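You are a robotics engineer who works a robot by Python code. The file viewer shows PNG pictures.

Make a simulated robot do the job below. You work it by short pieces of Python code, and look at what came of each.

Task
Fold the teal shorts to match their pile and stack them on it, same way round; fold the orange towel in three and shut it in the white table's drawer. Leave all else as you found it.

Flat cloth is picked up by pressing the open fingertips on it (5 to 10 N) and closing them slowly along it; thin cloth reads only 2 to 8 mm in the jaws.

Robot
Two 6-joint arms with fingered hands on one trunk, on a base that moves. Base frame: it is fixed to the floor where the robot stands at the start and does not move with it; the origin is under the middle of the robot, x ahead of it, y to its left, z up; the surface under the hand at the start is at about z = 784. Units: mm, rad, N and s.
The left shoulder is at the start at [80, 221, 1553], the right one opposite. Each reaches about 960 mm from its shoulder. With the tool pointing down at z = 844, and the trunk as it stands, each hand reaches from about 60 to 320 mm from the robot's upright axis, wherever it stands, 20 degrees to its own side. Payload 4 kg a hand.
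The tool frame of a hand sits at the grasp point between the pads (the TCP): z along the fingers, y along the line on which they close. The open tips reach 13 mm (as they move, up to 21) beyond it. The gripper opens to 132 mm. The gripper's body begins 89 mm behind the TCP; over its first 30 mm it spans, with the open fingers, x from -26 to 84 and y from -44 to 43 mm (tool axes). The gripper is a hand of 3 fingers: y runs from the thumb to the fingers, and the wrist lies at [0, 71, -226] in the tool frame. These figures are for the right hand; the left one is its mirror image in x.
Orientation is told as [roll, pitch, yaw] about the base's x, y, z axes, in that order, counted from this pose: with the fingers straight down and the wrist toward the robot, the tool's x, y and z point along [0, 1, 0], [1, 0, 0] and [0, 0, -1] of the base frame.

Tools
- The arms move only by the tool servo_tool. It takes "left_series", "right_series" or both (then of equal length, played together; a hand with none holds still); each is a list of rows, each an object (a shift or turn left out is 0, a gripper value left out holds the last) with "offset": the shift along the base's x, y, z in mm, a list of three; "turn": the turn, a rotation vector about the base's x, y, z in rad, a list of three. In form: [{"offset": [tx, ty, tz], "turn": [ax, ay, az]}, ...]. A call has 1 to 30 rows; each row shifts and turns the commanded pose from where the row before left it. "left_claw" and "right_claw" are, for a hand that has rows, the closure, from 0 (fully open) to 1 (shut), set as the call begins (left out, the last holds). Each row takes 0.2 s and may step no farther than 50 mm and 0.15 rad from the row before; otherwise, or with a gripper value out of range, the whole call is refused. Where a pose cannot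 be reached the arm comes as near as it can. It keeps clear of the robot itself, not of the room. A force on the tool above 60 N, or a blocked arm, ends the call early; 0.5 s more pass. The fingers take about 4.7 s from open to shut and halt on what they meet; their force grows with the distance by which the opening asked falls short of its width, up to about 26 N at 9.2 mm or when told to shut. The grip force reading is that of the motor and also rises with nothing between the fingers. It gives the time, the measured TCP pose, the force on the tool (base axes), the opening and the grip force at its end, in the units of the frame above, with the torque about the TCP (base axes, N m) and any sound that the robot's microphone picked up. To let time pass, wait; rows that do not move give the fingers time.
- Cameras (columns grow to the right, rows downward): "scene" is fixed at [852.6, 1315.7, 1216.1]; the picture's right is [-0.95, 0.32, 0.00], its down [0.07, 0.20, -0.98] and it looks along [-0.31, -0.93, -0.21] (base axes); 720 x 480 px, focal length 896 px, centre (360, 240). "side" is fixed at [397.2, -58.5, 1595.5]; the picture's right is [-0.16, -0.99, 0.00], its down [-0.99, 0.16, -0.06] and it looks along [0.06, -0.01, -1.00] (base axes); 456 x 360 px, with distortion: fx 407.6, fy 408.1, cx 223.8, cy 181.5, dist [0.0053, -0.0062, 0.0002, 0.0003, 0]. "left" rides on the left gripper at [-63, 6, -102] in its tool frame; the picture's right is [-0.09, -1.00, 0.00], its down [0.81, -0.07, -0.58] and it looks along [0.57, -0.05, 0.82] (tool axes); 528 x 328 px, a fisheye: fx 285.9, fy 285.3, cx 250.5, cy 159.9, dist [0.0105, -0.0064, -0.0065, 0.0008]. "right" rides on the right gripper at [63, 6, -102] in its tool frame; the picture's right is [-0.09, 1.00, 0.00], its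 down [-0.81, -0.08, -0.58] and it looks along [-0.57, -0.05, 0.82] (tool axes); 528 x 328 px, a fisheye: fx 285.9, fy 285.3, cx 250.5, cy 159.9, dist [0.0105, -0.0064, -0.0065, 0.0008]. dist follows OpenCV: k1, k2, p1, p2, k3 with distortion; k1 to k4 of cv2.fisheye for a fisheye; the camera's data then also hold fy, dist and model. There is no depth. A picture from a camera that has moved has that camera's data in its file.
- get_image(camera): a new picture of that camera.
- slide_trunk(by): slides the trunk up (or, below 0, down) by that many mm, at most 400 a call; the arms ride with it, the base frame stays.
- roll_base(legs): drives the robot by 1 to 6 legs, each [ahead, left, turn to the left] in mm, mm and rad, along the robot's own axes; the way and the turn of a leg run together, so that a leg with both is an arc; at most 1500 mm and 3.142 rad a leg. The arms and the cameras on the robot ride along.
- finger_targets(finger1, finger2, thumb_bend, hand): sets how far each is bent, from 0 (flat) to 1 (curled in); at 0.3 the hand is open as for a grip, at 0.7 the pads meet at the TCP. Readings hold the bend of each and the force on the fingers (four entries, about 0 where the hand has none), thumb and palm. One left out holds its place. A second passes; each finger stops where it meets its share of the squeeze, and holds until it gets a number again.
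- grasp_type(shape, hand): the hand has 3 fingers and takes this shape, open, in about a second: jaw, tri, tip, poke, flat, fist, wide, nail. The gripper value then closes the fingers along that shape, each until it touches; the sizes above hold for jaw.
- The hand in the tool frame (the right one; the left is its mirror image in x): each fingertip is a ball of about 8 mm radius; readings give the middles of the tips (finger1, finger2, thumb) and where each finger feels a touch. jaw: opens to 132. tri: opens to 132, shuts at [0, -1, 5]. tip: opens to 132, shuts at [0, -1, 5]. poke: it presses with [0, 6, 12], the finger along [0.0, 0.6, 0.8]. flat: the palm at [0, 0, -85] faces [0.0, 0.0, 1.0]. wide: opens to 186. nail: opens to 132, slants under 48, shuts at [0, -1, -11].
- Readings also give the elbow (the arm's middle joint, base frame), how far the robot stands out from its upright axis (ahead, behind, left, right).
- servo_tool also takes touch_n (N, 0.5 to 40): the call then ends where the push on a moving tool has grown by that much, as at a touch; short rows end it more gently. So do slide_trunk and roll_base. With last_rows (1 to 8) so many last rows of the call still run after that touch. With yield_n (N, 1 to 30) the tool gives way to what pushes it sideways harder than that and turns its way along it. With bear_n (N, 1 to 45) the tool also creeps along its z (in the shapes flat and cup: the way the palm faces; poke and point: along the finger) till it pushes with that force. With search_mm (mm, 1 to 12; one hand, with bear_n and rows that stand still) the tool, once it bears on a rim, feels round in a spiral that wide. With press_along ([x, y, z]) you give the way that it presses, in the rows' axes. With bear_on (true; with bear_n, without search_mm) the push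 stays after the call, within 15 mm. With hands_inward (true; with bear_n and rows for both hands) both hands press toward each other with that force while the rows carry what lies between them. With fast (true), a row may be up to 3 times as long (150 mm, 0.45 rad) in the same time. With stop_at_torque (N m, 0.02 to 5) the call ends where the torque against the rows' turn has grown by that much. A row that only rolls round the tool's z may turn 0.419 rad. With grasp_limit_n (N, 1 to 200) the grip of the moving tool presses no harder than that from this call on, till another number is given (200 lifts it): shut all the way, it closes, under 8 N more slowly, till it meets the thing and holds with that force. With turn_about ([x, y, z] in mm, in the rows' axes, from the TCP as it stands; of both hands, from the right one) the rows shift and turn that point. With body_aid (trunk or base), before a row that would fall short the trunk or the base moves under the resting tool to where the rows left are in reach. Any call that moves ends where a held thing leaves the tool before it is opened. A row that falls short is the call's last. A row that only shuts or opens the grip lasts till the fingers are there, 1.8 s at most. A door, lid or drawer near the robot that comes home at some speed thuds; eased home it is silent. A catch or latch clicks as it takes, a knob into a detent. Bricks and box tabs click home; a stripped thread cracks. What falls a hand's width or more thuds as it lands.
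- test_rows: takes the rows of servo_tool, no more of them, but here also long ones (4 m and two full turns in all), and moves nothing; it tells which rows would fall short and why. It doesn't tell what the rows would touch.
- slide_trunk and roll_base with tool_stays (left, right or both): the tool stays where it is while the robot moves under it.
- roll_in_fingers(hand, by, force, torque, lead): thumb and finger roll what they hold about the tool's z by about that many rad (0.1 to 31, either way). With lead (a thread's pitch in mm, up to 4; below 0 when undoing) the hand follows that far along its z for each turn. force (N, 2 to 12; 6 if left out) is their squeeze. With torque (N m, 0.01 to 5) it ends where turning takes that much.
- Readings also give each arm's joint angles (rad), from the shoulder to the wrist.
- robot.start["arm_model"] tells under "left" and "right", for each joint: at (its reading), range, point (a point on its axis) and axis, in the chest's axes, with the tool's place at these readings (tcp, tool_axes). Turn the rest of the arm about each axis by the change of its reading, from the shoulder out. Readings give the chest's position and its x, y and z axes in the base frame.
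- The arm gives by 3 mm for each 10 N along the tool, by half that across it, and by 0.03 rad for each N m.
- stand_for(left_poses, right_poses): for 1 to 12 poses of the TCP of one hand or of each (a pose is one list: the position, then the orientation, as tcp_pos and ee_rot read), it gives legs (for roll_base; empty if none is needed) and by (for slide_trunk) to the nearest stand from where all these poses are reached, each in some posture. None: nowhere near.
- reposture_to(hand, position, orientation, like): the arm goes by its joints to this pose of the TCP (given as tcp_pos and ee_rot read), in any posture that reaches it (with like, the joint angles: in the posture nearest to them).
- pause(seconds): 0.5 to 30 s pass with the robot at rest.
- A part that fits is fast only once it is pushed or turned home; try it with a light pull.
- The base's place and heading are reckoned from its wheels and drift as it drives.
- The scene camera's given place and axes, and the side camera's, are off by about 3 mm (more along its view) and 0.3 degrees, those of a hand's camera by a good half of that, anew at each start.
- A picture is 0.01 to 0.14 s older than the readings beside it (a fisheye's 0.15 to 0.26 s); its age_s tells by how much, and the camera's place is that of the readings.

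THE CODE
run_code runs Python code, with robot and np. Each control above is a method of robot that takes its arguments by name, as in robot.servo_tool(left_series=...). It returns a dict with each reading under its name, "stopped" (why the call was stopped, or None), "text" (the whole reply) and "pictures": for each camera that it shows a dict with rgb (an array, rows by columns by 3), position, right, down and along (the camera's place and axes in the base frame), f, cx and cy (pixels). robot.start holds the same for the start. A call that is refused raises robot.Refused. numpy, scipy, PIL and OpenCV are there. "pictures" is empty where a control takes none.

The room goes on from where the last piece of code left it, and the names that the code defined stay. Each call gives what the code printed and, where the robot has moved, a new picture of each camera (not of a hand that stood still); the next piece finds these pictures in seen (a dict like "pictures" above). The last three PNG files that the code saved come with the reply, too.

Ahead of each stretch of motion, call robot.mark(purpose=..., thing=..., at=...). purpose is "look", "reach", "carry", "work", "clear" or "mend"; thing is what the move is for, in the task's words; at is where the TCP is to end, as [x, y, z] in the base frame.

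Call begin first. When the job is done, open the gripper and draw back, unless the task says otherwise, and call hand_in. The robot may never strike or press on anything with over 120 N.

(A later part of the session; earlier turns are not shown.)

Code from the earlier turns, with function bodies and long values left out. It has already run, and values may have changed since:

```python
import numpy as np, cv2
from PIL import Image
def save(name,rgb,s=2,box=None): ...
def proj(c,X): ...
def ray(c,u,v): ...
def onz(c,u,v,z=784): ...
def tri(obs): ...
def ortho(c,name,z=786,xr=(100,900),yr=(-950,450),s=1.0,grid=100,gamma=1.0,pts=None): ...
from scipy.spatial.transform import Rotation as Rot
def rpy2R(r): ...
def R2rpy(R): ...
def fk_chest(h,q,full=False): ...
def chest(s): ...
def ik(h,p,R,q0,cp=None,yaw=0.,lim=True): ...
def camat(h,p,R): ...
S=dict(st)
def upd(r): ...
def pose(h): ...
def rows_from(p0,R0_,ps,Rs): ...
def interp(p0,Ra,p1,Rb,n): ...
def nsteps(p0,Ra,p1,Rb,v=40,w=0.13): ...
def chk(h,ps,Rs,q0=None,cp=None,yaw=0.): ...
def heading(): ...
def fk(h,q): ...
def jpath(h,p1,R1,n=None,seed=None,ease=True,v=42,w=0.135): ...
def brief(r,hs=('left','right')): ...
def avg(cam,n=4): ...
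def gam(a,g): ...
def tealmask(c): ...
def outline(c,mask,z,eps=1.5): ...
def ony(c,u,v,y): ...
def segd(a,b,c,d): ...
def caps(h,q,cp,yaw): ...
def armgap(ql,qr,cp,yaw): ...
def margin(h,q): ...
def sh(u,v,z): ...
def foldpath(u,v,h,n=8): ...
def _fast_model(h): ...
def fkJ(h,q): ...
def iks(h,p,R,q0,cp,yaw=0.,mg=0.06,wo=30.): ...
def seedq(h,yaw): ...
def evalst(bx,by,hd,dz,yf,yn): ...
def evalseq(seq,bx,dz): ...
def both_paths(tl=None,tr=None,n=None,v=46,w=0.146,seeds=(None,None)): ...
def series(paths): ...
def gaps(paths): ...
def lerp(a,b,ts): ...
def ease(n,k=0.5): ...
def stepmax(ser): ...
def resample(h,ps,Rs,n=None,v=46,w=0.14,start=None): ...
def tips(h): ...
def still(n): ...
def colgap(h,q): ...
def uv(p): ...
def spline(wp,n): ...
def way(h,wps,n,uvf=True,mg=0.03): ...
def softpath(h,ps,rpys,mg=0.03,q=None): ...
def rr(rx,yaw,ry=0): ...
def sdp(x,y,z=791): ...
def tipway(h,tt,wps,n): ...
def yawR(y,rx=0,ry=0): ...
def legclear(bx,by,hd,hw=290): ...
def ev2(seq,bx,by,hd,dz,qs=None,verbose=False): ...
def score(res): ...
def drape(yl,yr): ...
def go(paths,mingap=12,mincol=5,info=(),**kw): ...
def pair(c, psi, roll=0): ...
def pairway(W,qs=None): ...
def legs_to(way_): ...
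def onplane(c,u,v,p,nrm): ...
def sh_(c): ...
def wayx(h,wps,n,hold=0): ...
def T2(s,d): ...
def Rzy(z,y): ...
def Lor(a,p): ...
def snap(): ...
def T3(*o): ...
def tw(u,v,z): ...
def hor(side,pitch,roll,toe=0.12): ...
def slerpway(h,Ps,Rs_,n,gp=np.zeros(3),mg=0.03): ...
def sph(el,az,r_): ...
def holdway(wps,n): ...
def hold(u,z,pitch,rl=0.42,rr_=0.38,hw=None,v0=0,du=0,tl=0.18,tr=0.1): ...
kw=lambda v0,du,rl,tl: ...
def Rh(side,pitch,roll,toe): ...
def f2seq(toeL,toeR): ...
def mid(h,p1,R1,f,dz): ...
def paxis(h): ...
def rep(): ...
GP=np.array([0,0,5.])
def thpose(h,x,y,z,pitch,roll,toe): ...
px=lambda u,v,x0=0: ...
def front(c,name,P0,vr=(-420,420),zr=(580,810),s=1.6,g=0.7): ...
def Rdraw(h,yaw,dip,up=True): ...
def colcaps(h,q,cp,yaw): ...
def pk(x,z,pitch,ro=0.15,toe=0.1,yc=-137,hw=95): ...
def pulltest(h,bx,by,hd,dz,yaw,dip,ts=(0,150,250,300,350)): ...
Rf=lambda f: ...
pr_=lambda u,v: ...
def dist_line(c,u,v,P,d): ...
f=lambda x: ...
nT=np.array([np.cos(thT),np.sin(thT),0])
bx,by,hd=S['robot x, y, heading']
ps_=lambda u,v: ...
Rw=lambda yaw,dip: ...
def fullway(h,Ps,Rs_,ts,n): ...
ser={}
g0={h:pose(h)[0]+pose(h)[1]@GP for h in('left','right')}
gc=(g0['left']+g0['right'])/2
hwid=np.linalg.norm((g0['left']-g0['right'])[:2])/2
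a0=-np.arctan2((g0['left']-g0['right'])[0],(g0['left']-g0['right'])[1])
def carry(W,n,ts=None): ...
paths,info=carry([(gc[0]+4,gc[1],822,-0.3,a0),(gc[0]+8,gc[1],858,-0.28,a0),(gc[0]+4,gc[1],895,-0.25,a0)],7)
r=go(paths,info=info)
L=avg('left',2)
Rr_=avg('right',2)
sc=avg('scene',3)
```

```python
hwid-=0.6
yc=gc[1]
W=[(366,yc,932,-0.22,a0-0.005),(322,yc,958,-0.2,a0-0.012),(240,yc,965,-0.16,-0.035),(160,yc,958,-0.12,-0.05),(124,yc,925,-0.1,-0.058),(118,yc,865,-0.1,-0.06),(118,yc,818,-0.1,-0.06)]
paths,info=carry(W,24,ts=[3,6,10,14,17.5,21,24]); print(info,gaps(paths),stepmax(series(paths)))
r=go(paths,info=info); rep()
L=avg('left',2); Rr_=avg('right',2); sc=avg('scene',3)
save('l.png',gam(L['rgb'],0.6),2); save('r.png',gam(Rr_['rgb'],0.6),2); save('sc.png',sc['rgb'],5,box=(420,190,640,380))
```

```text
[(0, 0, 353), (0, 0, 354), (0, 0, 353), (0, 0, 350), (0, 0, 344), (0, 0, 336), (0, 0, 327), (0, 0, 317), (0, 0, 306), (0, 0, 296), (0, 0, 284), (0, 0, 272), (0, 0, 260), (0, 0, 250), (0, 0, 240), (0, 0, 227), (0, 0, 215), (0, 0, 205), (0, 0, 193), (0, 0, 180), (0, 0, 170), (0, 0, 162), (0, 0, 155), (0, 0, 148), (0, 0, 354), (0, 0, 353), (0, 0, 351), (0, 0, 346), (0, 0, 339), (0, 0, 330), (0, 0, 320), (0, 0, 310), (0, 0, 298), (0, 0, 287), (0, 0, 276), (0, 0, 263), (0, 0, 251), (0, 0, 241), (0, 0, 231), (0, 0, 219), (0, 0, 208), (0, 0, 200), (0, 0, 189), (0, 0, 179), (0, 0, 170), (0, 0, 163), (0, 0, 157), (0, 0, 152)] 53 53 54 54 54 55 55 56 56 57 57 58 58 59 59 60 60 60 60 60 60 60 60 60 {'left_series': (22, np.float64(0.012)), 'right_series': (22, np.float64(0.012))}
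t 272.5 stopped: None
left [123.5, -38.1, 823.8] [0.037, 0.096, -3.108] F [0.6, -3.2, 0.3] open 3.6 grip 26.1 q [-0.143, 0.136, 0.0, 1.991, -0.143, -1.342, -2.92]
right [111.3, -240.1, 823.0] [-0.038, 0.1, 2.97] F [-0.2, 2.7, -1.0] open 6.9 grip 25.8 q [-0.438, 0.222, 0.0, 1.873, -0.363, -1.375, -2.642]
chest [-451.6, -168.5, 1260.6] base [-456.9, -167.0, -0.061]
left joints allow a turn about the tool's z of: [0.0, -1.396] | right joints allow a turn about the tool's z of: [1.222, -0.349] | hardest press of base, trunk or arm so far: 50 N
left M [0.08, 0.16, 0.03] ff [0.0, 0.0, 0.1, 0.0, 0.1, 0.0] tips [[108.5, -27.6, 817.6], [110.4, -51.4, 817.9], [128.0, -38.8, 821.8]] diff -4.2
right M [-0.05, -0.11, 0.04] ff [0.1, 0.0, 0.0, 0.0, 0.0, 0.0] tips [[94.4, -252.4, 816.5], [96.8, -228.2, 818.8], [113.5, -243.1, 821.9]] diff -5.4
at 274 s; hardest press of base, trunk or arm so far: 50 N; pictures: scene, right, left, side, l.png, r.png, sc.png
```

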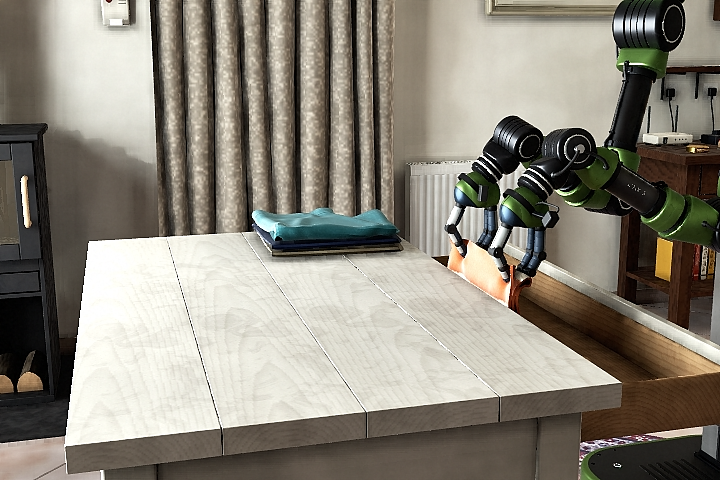

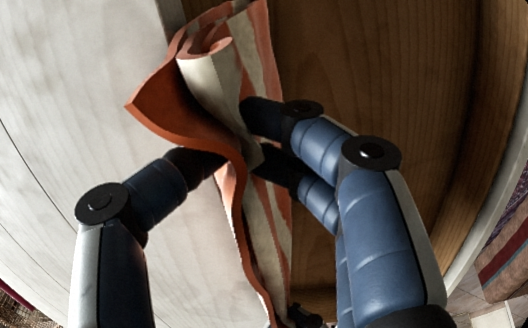

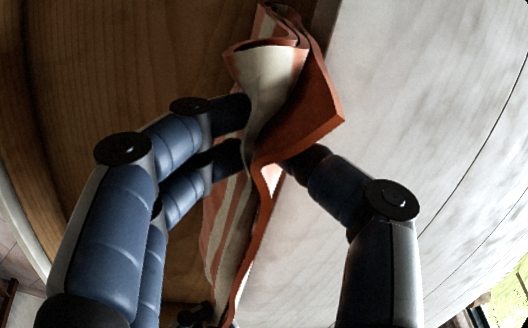

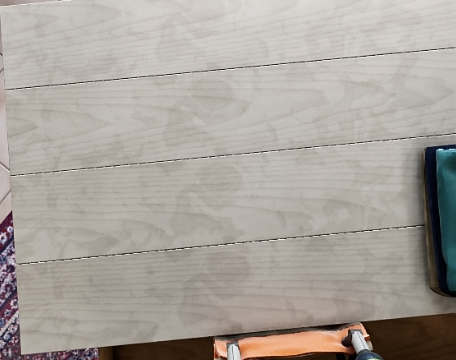

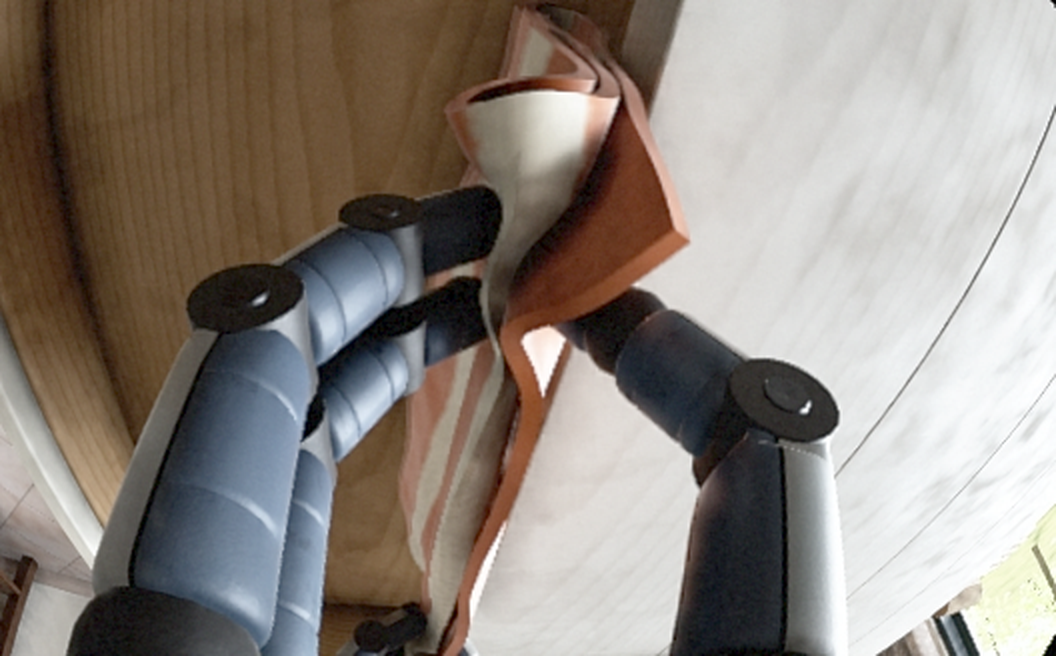

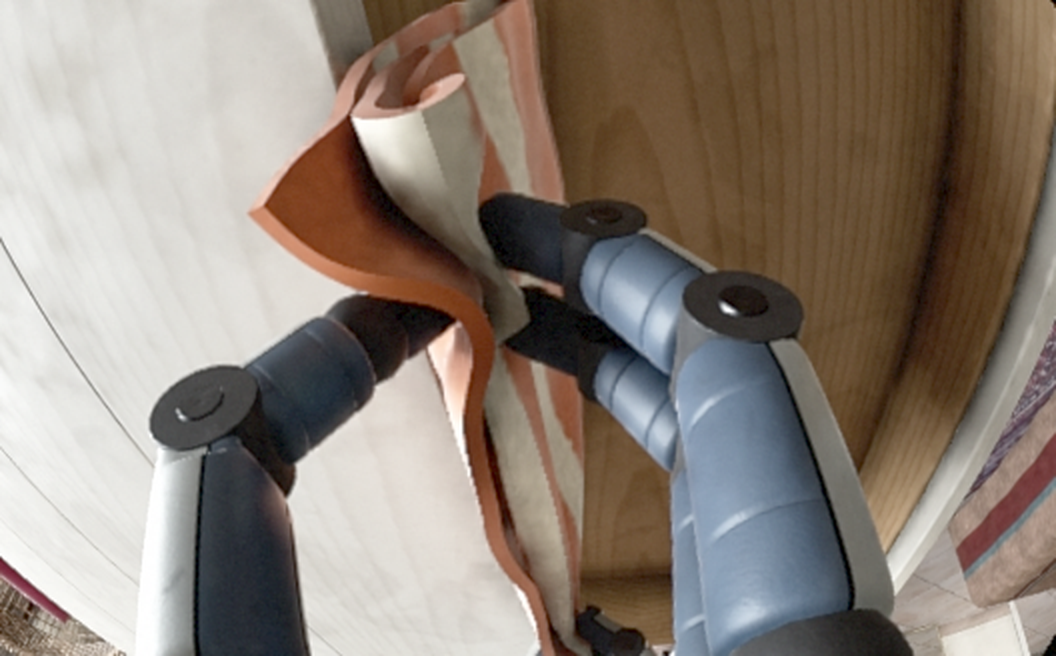

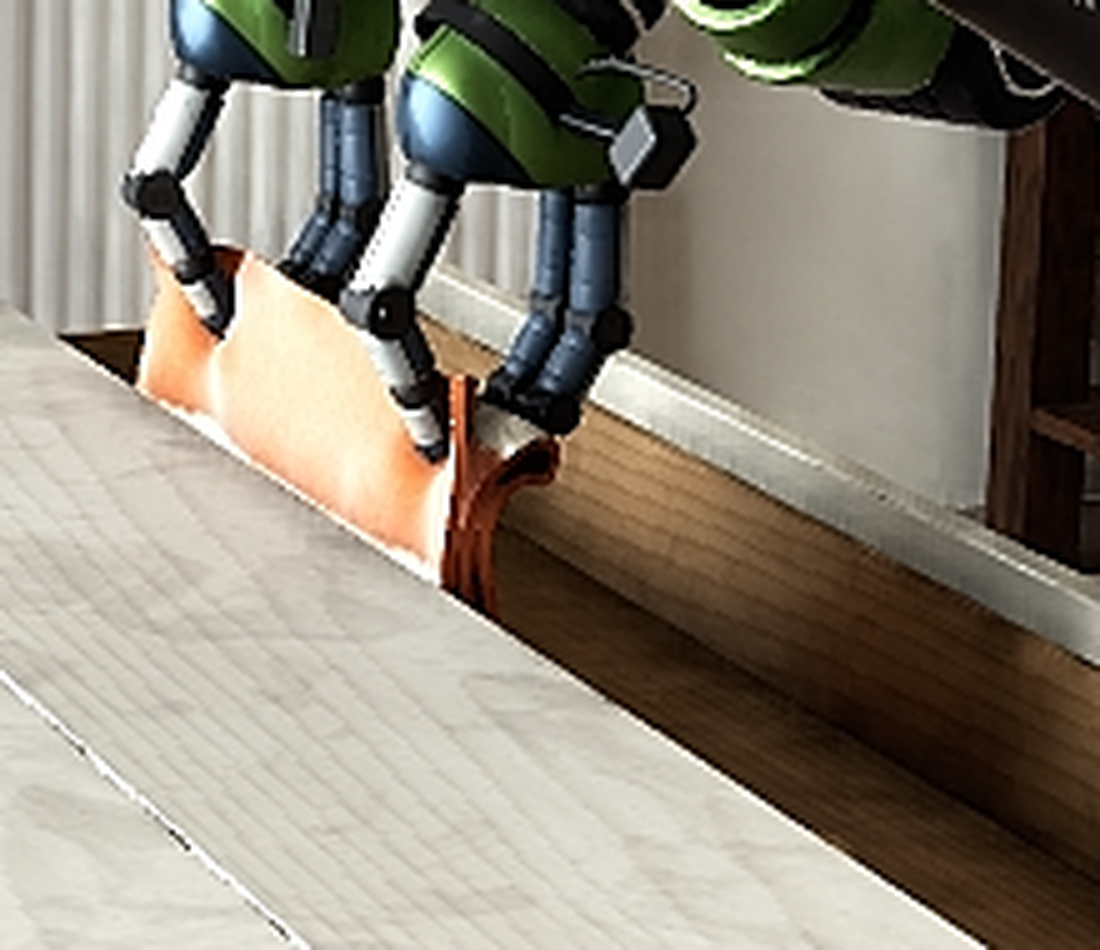

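```python
an=-0.06
W=[(117,yc,797,-0.1,an),(102,yc,774,-0.12,an),(72,yc,746,-0.15,an),(37,yc,713,-0.18,an),(4,yc,683,-0.18,an),(-18,yc,666,-0.16,an),(-26,yc,659,-0.15,an)]
paths,info=carry(W,20,ts=[2.5,5,8,11.5,15,18,20]); print(min(i[2] for i in info),max(i[1] for i in info),gaps(paths),stepmax(series(paths)))
r=go(paths,info=info); rep()
L=avg('left',3); Rr_=avg('right',3); sc=avg('scene',3)
save('l.png',gam(L['rgb'],0.6),2); save('r.png',gam(Rr_['rgb'],0.6),2); save('sc.png',gam(sc['rgb'],0.7),5,box=(460,200,680,390))
```

```text
55 0 60 60 60 59 59 58 58 57 57 56 56 56 55 56 56 56 56 57 57 57 {'left_series': (14, np.float64(0.01)), 'right_series': (14, np.float64(0.01))}
t 278.3 stopped: None
left [-20.2, -39.1, 666.0] [0.042, 0.148, -3.098] F [2.7, -2.3, 5.6] open 3.6 grip 26.0 q [-0.271, -0.351, 0.0, 1.983, -0.333, -0.84, -2.635]
right [-32.5, -239.7, 666.1] [-0.042, 0.152, 2.972] F [0.9, 1.6, 3.1] open 6.9 grip 26.1 q [-0.634, -0.222, 0.0, 1.88, -0.6, -1.028, -2.239]
chest [-453.8, -168.6, 1260.7] base [-456.8, -167.0, -0.061]
left joints allow a turn about the tool's z of: [0.175, -1.745] | right joints allow a turn about the tool's z of: [1.396, -0.524] | hardest press of base, trunk or arm so far: 50 N
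left M [0.08, 0.13, 0.0] ff [0.1, 0.0, 0.1, 0.0, 0.0, 0.1] tips [[-35.0, -28.7, 659.6], [-32.9, -52.4, 660.0], [-15.4, -39.5, 665.7]] diff -6.2
right M [-0.03, -0.1, 0.04] ff [0.0, 0.1, 0.0, 0.0, 0.0, 0.0] tips [[-49.0, -252.1, 659.4], [-45.7, -228.2, 662.0], [-30.2, -242.7, 665.7]] diff -6.4
at 278 s; hardest press of base, trunk or arm so far: 50 N; pictures: scene, right, left, side, l.png, r.png, sc.png
```

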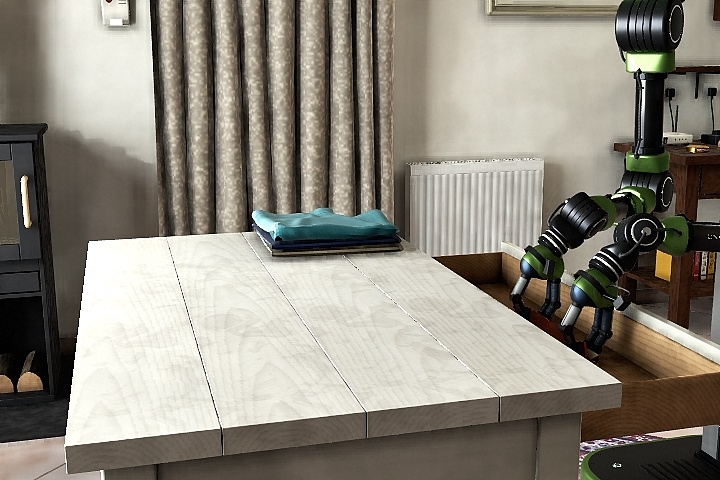

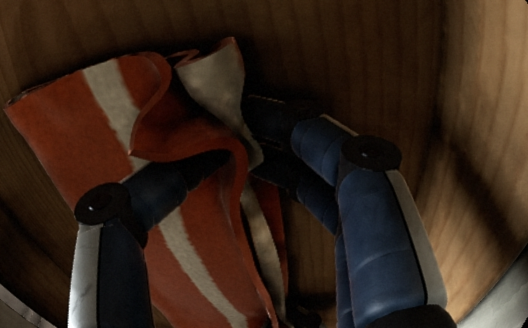

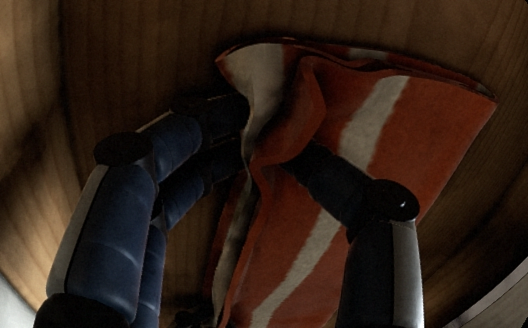

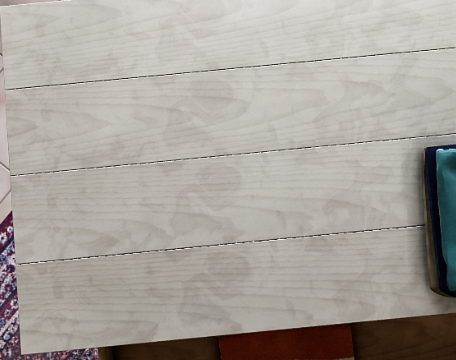

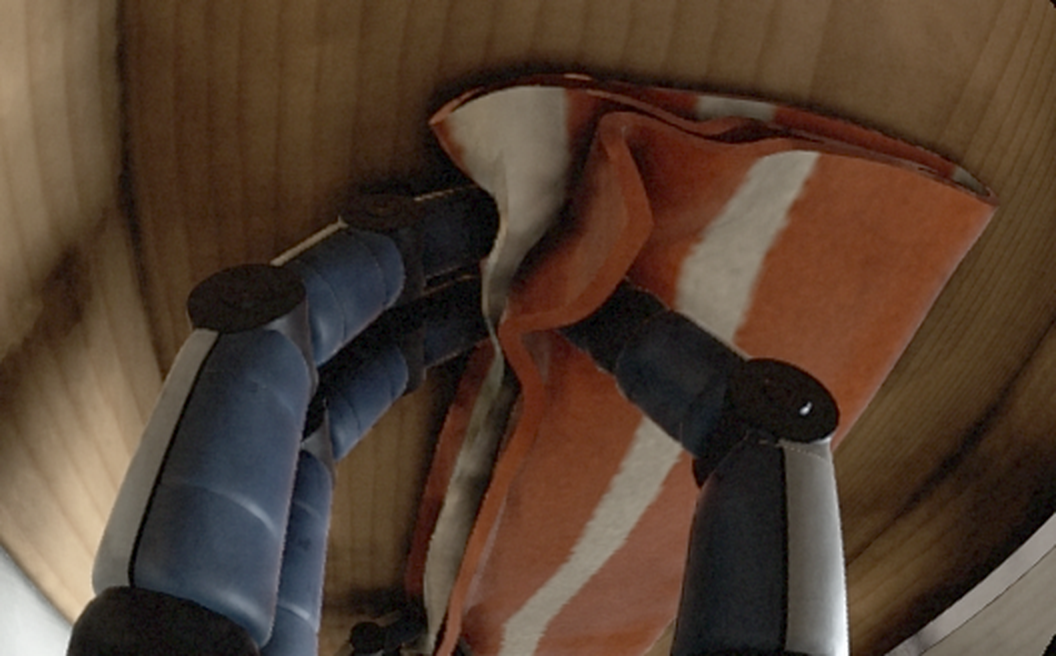

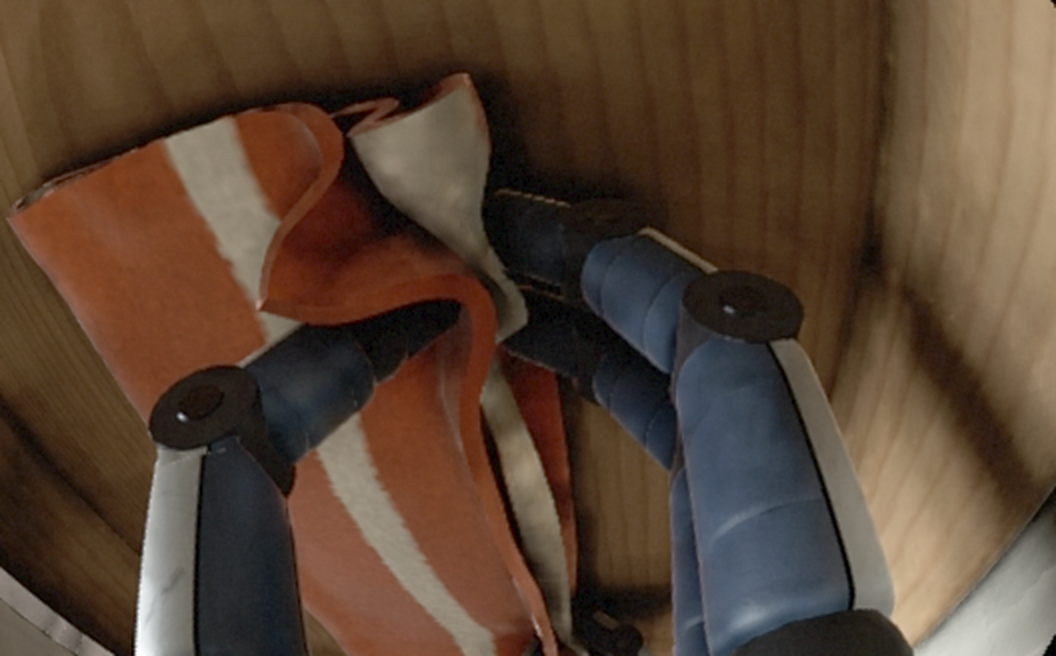

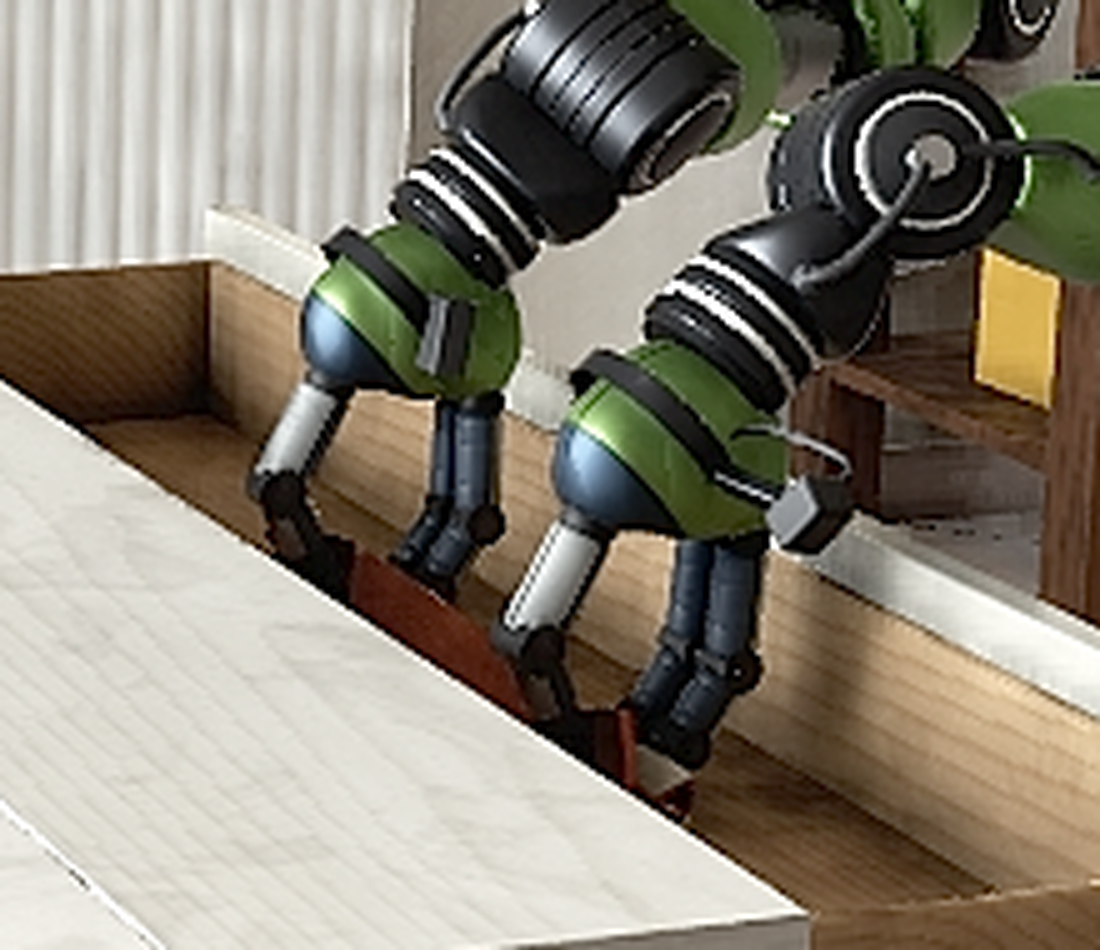

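```python
paths,info=carry([(-31,yc,667,-0.13,an),(-39,yc,670,-0.1,an)],4)
r=go(paths,info=info)
paths={};info=[]
for h in('left','right'):
    p,R=pose(h); y=R[:,1]
    ps=[p-y*2.3*k+np.array([0,0,0.6])*k for k in range(1,6)]
    e=ps[-1]
    ps+=[e+np.array(d) for d in([-2,0,4],[-4,0,12],[-4,0,26],[-3,0,46],[0,0,70],[2,0,94],[3,0,114],[3,0,126])]
    paths[h],i,q=softpath(h,ps,[R]*len(ps)); info+=i
robot.mark(purpose='clear',thing='folded orange towel',at=[float(a) for a in paths['right'][0][-1]])
r=go(paths,info=info,left_claw=0.72,right_claw=0.72)
L=avg('left',4); Rr_=avg('right',4); sc=avg('scene',3)
save('l.png',gam(L['rgb'],0.55),2); save('r.png',gam(Rr_['rgb'],0.55),2)
a=ortho(L,'ol.png',z=660,xr=(-140,180),yr=(-330,60),s=1.8,grid=50,gamma=0.55)
b=ortho(Rr_,'or.png',z=660,xr=(-140,180),yr=(-330,60),s=1.8,grid=50,gamma=0.55)
save('l.png',gam(L['rgb'],0.55),2); save('r.png',gam(Rr_['rgb'],0.55),2); Image.fromarray(np.hstack([a,b])).save('o2.png')
```

```text
t 279.7 stopped: None
left [-34.8, -38.5, 672.9] [0.04, 0.094, -3.105] F [1.0, -1.9, 0.7] open 3.6 grip 25.9 q [-0.269, -0.36, 0.0, 2.026, -0.288, -0.92, -2.677]
right [-46.5, -239.4, 673.0] [-0.042, 0.092, 2.969] F [-0.2, 1.8, -0.6] open 6.9 grip 26.0 q [-0.632, -0.227, 0.0, 1.922, -0.541, -1.101, -2.281]
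chest [-453.4, -168.5, 1260.6] base [-456.9, -167.0, -0.061]
left joints allow a turn about the tool's z of: [0.175, -1.571] | right joints allow a turn about the tool's z of: [1.396, -0.524] | hardest press of base, trunk or arm so far: 50 N
t 282.8 stopped: None
left [-19.5, -37.3, 802.8] [0.04, 0.093, -3.105] F [1.0, -0.8, 0.2] open 38.7 grip 0.1 q [-0.248, -0.25, 0.0, 2.328, -0.22, -1.314, -2.815]
right [-32.1, -241.9, 803.0] [-0.042, 0.092, 2.969] F [-0.1, 0.0, -0.3] open 37.8 grip 0.0 q [-0.6, -0.124, 0.0, 2.217, -0.463, -1.435, -2.508]
chest [-453.0, -168.5, 1260.6] base [-456.9, -167.0, -0.061]
left joints allow a turn about the tool's z of: [0.175, -1.222] | right joints allow a turn about the tool's z of: [0.873, -0.349] | hardest press of base, trunk or arm so far: 50 N
at 283 s; hardest press of base, trunk or arm so far: 50 N; pictures: scene, right, left, side, l.png, r.png, o2.png
```

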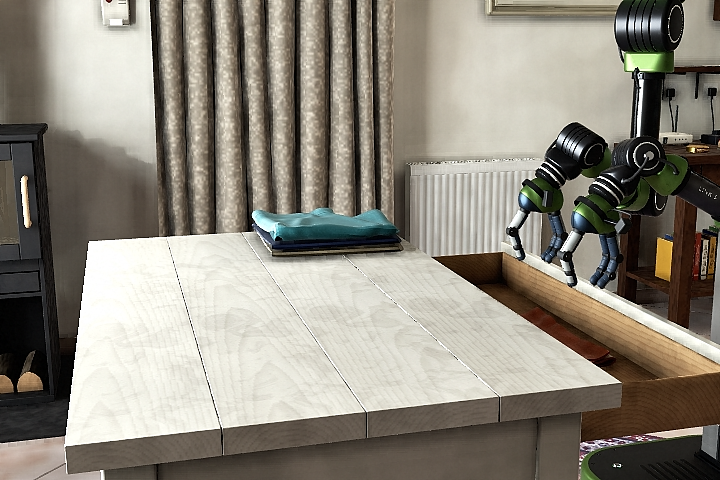

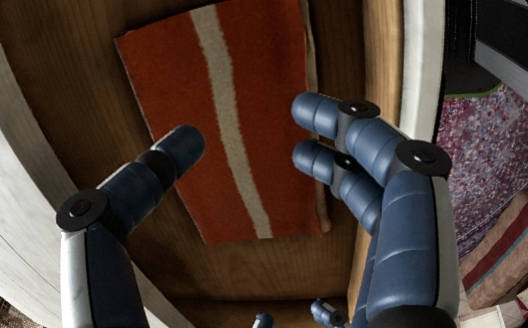

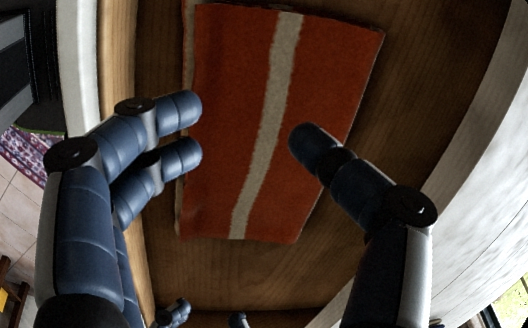

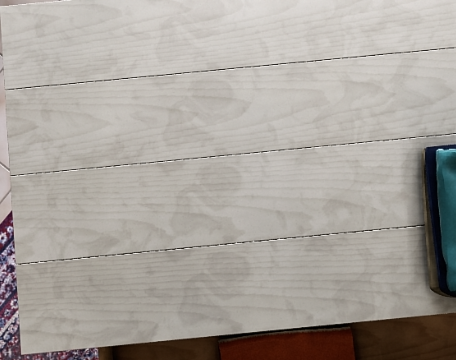

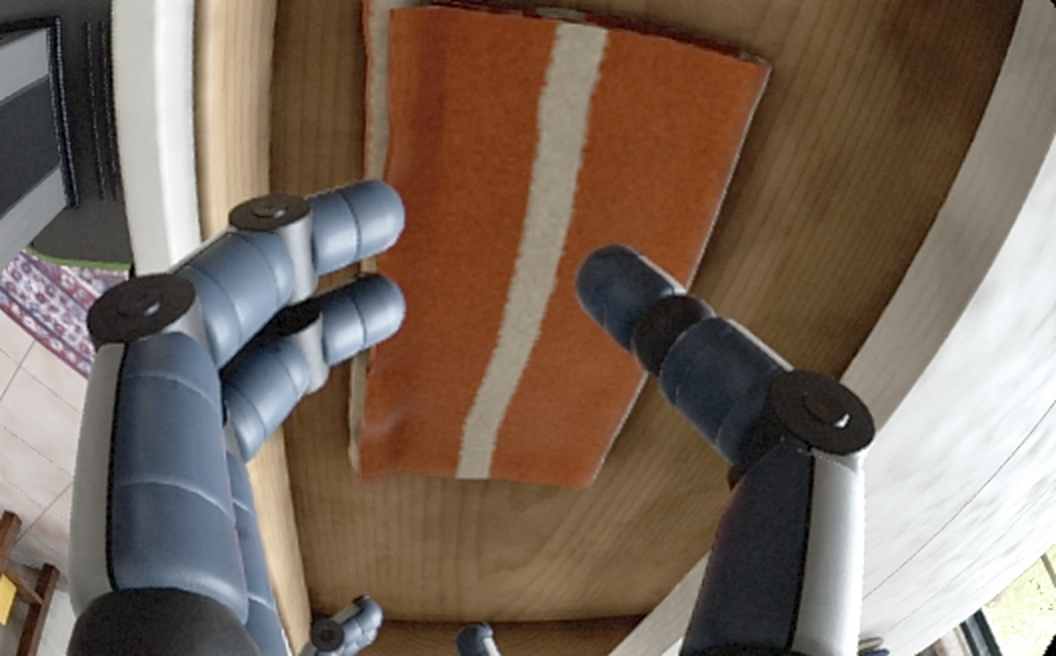

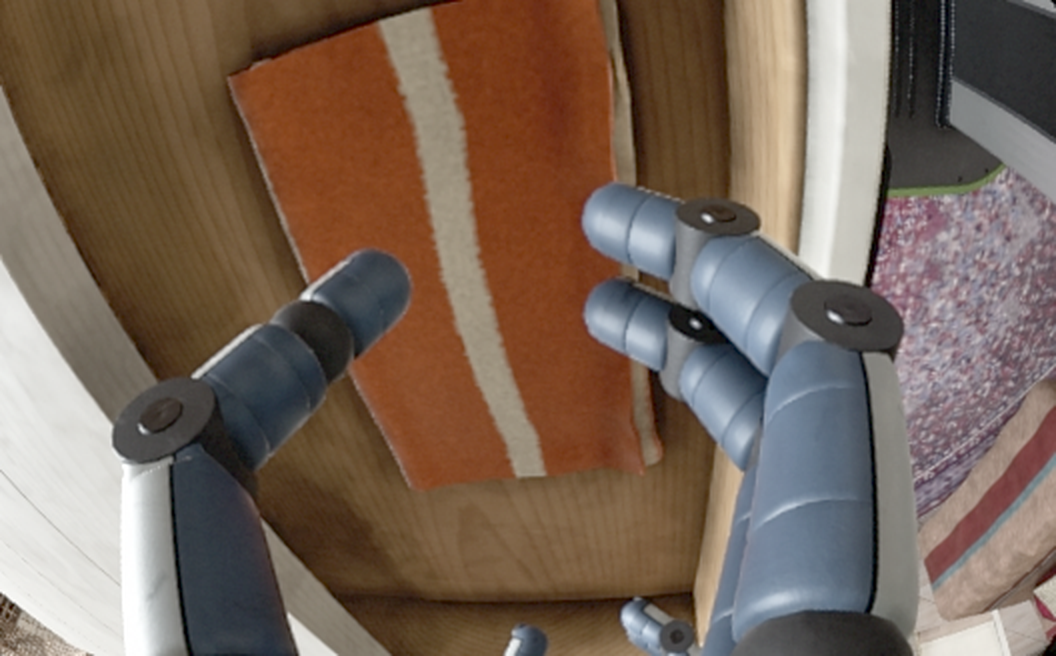

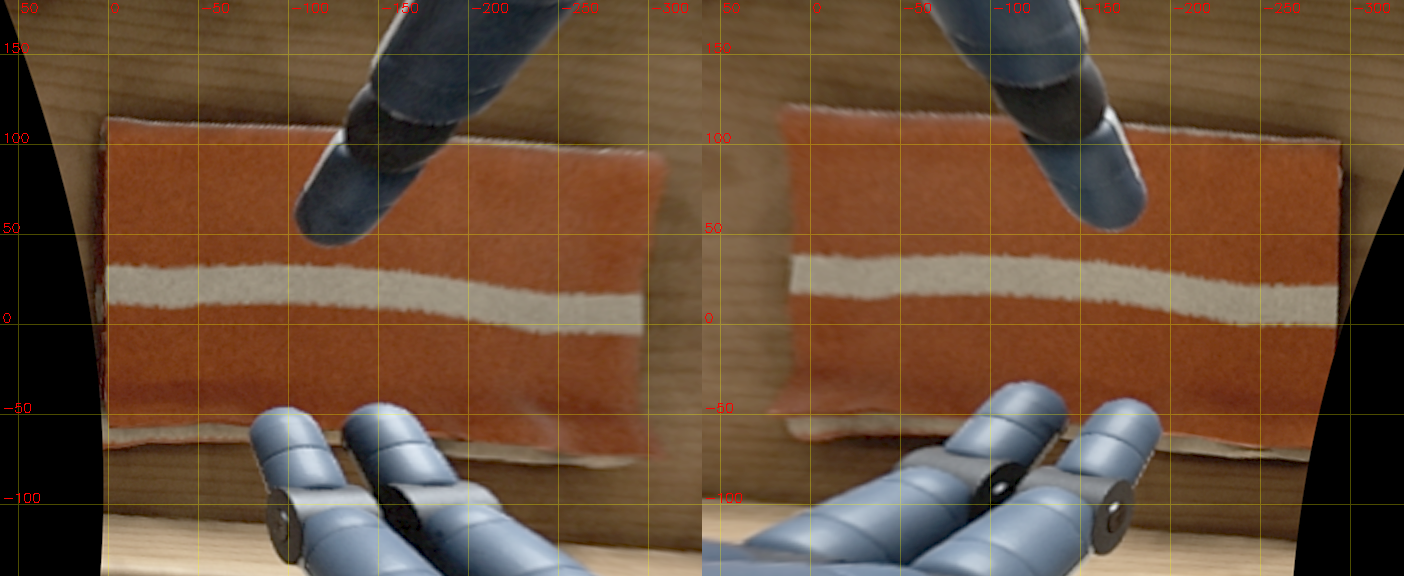

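```python
RS=Rdraw('right',0.22,0.22)
pA=np.array([-163.,-260,677])
Ps=[np.array([-88.,-248,812]),np.array([-148.,-256,788]),np.array([-172.,-260,732]),pA]
Rs_=[Rh('right',-0.42,0.04,0.1),Rdraw('right',0.2,0.78),Rdraw('right',0.22,0.46),RS]
pr,ir,q=fullway('right',Ps,Rs_,[3,6,9,12],12); print(ir,np.round(q,2),gaps({'right':pr}),stepmax(series({'right':pr})))
cp=np.array(S['chest position']); q=np.array(S['right_joint angles']); out=[]
for p,R in zip(*pr):
    q,e,o,_=iks('right',p,R,q,cp,hd,mg=0.0,wo=300); out.append(round(colcaps('right',q,cp,hd)))
print(out)
d=np.cumsum([5,6,8,12,17,22,24,24,24,24,24,24,24,22,18,13,9])
pp,ip,q2=softpath('right',[pA+nT*k for k in d],[RS]*len(d),q=q); print(d[-1],ip,np.round(q2,2))
print(softpath('right',[pA+nT*340],[RS],q=q2)[1:])
if min(out)>15:
    robot.mark(purpose='reach',thing="front of the white table's drawer",at=[float(a) for a in pA])
    r=go({'right':pr},info=ir,right_claw=1)
    if r is not None and not r['stopped']:
        robot.mark(purpose='work',thing="white table's drawer, push shut",at=[float(a) for a in pA+nT*332])
        r=go({'right':pp},info=ip); print(S['right_finger forces'])
```

```text
[(0, 0, 87), (0, 0, 90), (0, 0, 106), (0, 0, 152), (0, 0, 207), (0, 0, 249), (0, 0, 272), (0, 0, 278), (0, 0, 268), (0, 0, 252), (0, 0, 230), (0, 0, 201)] [-1.69 -0.48  0.    1.34 -1.99 -1.83 -0.85] 67 79 104 140 166 192 198 204 213 221 226 230 {'right_series': (24, np.float64(0.15))}
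[68, 81, 107, 116, 111, 86, 65, 49, 41, 39, 41, 48]
300 [(0, 0, 196), (0, 0, 191), (0, 0, 183), (0, 0, 170), (0, 0, 151), (0, 0, 127), (0, 0, 105), (0, 0, 91), (0, 0, 86), (0, 0, 83), (0, 0, 79), (0, 1, 77), (0, 3, 76), (0, 4, 76), (0, 4, 82), (0, 5, 88), (0, 5, 94)] [-0.4   0.02  0.    0.96 -2.83 -1.09 -0.2 ]
([(0, 7, 129)], array([-0.37,  0.14,  0.  ,  0.82, -2.83, -1.1 , -0.18]))
NOT RUN
{'right_series': (24, np.float64(0.15))}
67 79 104 140 166 192 198 204 213 221 226 230
87
every row is in reach
right fingertips at the last pose, as now bent (base frame): [[-162.0, -270.0, 649.0], [-165.0, -247.0, 650.0], [-152.0, -259.0, 703.0]]
at 283 s; hardest press of base, trunk or arm so far: 50 N; pictures: scene, side
```

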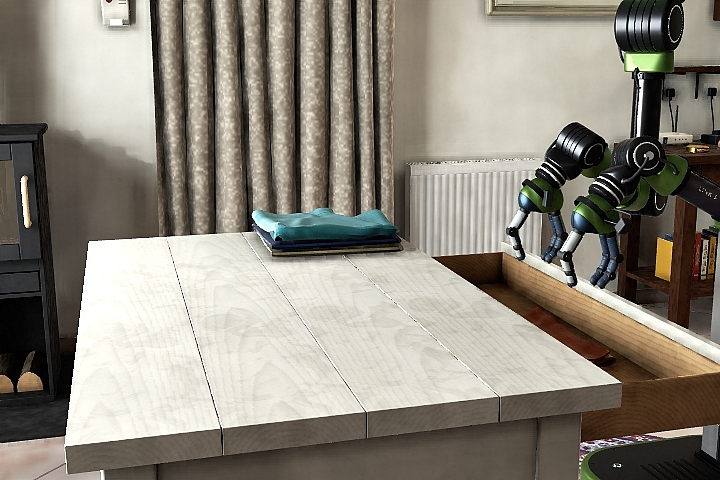

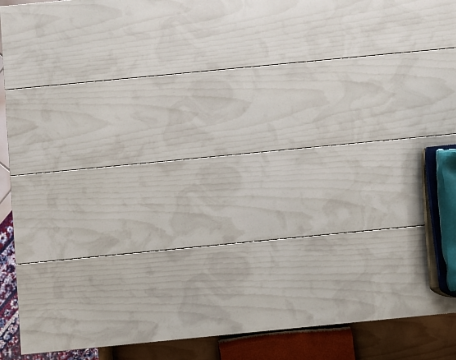

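```python
RS=Rdraw('right',0.07,0.24)
Rs_=[Rh('right',-0.42,0.04,0.1),Rdraw('right',0.12,0.8),Rdraw('right',0.09,0.47),RS]
pr,ir,q=fullway('right',Ps,Rs_,[3,7,10,13],13); print(ir,np.round(q,2),gaps({'right':pr}),stepmax(series({'right':pr})))
q=np.array(S['right_joint angles']); out=[]
for p,R in zip(*pr):
    q,e,o,_=iks('right',p,R,q,cp,hd,mg=0.0,wo=300); out.append(round(colcaps('right',q,cp,hd)))
print(out)
pp,ip,q2=softpath('right',[pA+nT*k for k in d],[RS]*len(d),q=q); print(d[-1],ip,np.round(q2,2))
print(softpath('right',[pA+nT*340],[RS],q=q2)[1:])
if min(out)>15:
    robot.mark(purpose='reach',thing="front of the white table's drawer",at=[float(a) for a in pA])
    r=go({'right':pr},info=ir,right_claw=1)
    if r is not None and not r['stopped']:
        robot.mark(purpose='work',thing="white table's drawer, push shut",at=[float(a) for a in pA+nT*332])
        r=go({'right':pp},info=ip); print(S['right_finger forces'])
```

```text
[(0, 0, 88), (0, 0, 90), (0, 0, 106), (0, 0, 138), (0, 0, 175), (0, 0, 211), (0, 0, 239), (0, 0, 256), (0, 0, 258), (0, 0, 247), (0, 0, 229), (0, 0, 209), (0, 0, 181)] [-1.7  -0.42  0.    1.34 -1.91 -1.89 -0.97] 69 83 104 130 149 166 174 174 176 184 196 212 230 {'right_series': (23, np.float64(0.116))}
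[69, 83, 107, 114, 114, 108, 86, 64, 46, 37, 35, 36, 43]
300 [(0, 0, 178), (0, 0, 175), (0, 0, 169), (0, 0, 160), (0, 0, 147), (0, 0, 129), (0, 0, 111), (0, 0, 97), (0, 0, 91), (0, 0, 89), (0, 0, 87), (0, 0, 84), (0, 0, 81), (0, 0, 79), (0, 0, 83), (0, 0, 90), (0, 0, 95)] [-0.43  0.03  0.    0.95 -2.77 -1.11 -0.33]
([(0, 0, 132)], array([-0.39,  0.15,  0.  ,  0.8 , -2.82, -1.12, -0.27]))
t 286.8 stopped: None
left [-20.1, -38.1, 803.0] [0.04, 0.094, -3.105] F [1.5, -0.8, 0.2] open 38.7 grip 0.1 q [-0.25, -0.25, 0.0, 2.328, -0.22, -1.314, -2.813]
right [-162.9, -260.2, 676.3] [-0.052, 1.325, 3.1] F [-2.0, -1.8, -0.4] open 0.0 grip 3.0 q [-1.717, -0.412, 0.0, 1.325, -1.894, -1.904, -0.974]
chest [-453.7, -168.9, 1260.6] base [-456.9, -167.0, -0.061]
right joints allow a turn about the tool's z of: [0.175, -1.92] | hardest press of base, trunk or arm so far: 50 N
t 290.8 stopped: None
left [-19.9, -37.8, 803.0] [0.04, 0.094, -3.105] F [1.3, -0.9, 0.2] open 38.7 grip 0.1 q [-0.25, -0.25, 0.0, 2.33, -0.222, -1.314, -2.813]
right [136.8, -277.3, 677.4] [-0.085, 1.333, 3.065] F [-4.2, -1.0, -1.2] open 0.0 grip 26.2 q [-0.44, 0.031, 0.0, 0.935, -2.759, -1.127, -0.328]
chest [-453.1, -168.5, 1260.6] base [-456.9, -167.0, -0.061]
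right joints allow a turn about the tool's z of: [5.585, 0.0] | hardest press of base, trunk or arm so far: 50 N
[0.0, 0.0, 0.0, 0.1, 0.0, 0.0]
at 291 s; hardest press of base, trunk or arm so far: 50 N; pictures: scene, right, side
```

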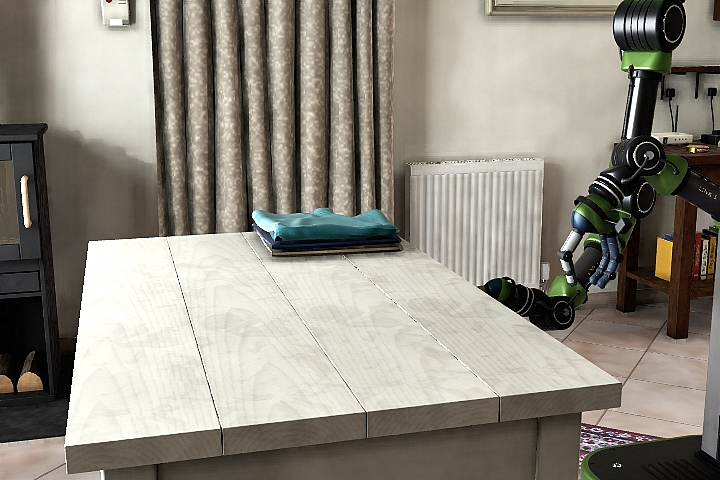

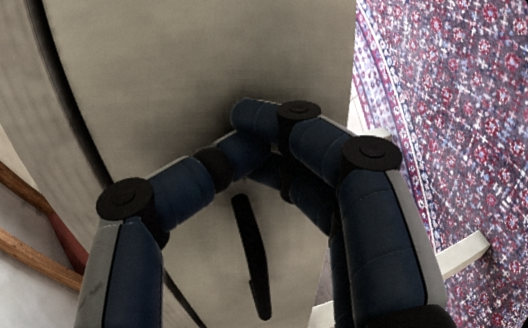

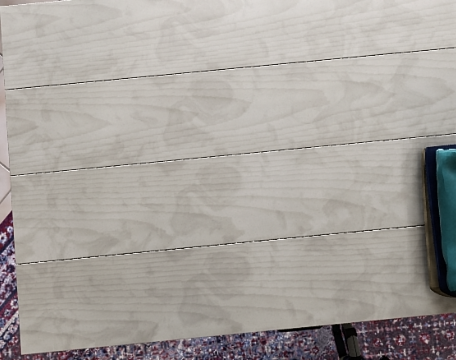

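```python
p0,Ra=pose('right'); d2=np.cumsum([5,5,5,4,4,3,3,3,3,3,3,3])
r=go({'right':([p0+nT*k for k in d2],[Ra]*len(d2))},touch_n=8); print(S['right_finger forces'],tips('right').round(1)); print(r['text'][:200])
Rr_=avg('right',3); L=avg('left',3); save('r.png',gam(Rr_['rgb'],0.6),2); save('l.png',gam(L['rgb'],0.6),2)
```

```text
t 293.5 stopped: stopped in row 11 (right hand): the force on the tool changed by as much as was asked; the commanded pose now lies on the row's line, as far along as the tool got
left [-19.6, -37.8, 802.9] [0.04, 0.092, -3.105] F [0.9, -0.4, 0.0] open 38.7 grip 0.0 q [-0.25, -0.25, 0.0, 2.33, -0.222, -1.316, -2.813]
right [167.7, -279.2, 677.1] [-0.085, 1.332, 3.063] F [-3.8, -1.8, -1.2] open 0.0 grip 26.4 q [-0.401, 0.122, 0.0, 0.824, -2.798, -1.136, -0.286]
chest [-452.6, -168.5, 1260.6] base [-456.8, -167.0, -0.061]
right joints allow a turn about the tool's z of: [5.585, 0.0] | heard: thud | hardest press of base, trunk or arm so far: 50 N | stopped in row 11 (right hand): the force on the tool changed by as much as was asked; the commanded pose now lies on the row's line, as far along as the tool got
[0.0, 0.1, 0.0, 0.0, 0.1, 0.0] [[ 169.7 -291.1  674.3]
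 [ 170.  -267.2  675.4]
 [ 166.7 -279.4  676.6]]
time: 293.5
left_tcp_pos: [-19.6, -37.8, 802.9]
left_ee_rot: [0.04, 0.092, -3.105]
left_force: [0.9, -0.4, 0.0]
left_moment: [0.05, 0.14, 0.01]
left_opening: 38.7
left_grip_force: 0.0
left_shape: jaw
at 293 s; hardest press of base, trunk or arm so far: 50 N; pictures: scene, right, side, r.png, l.png
```

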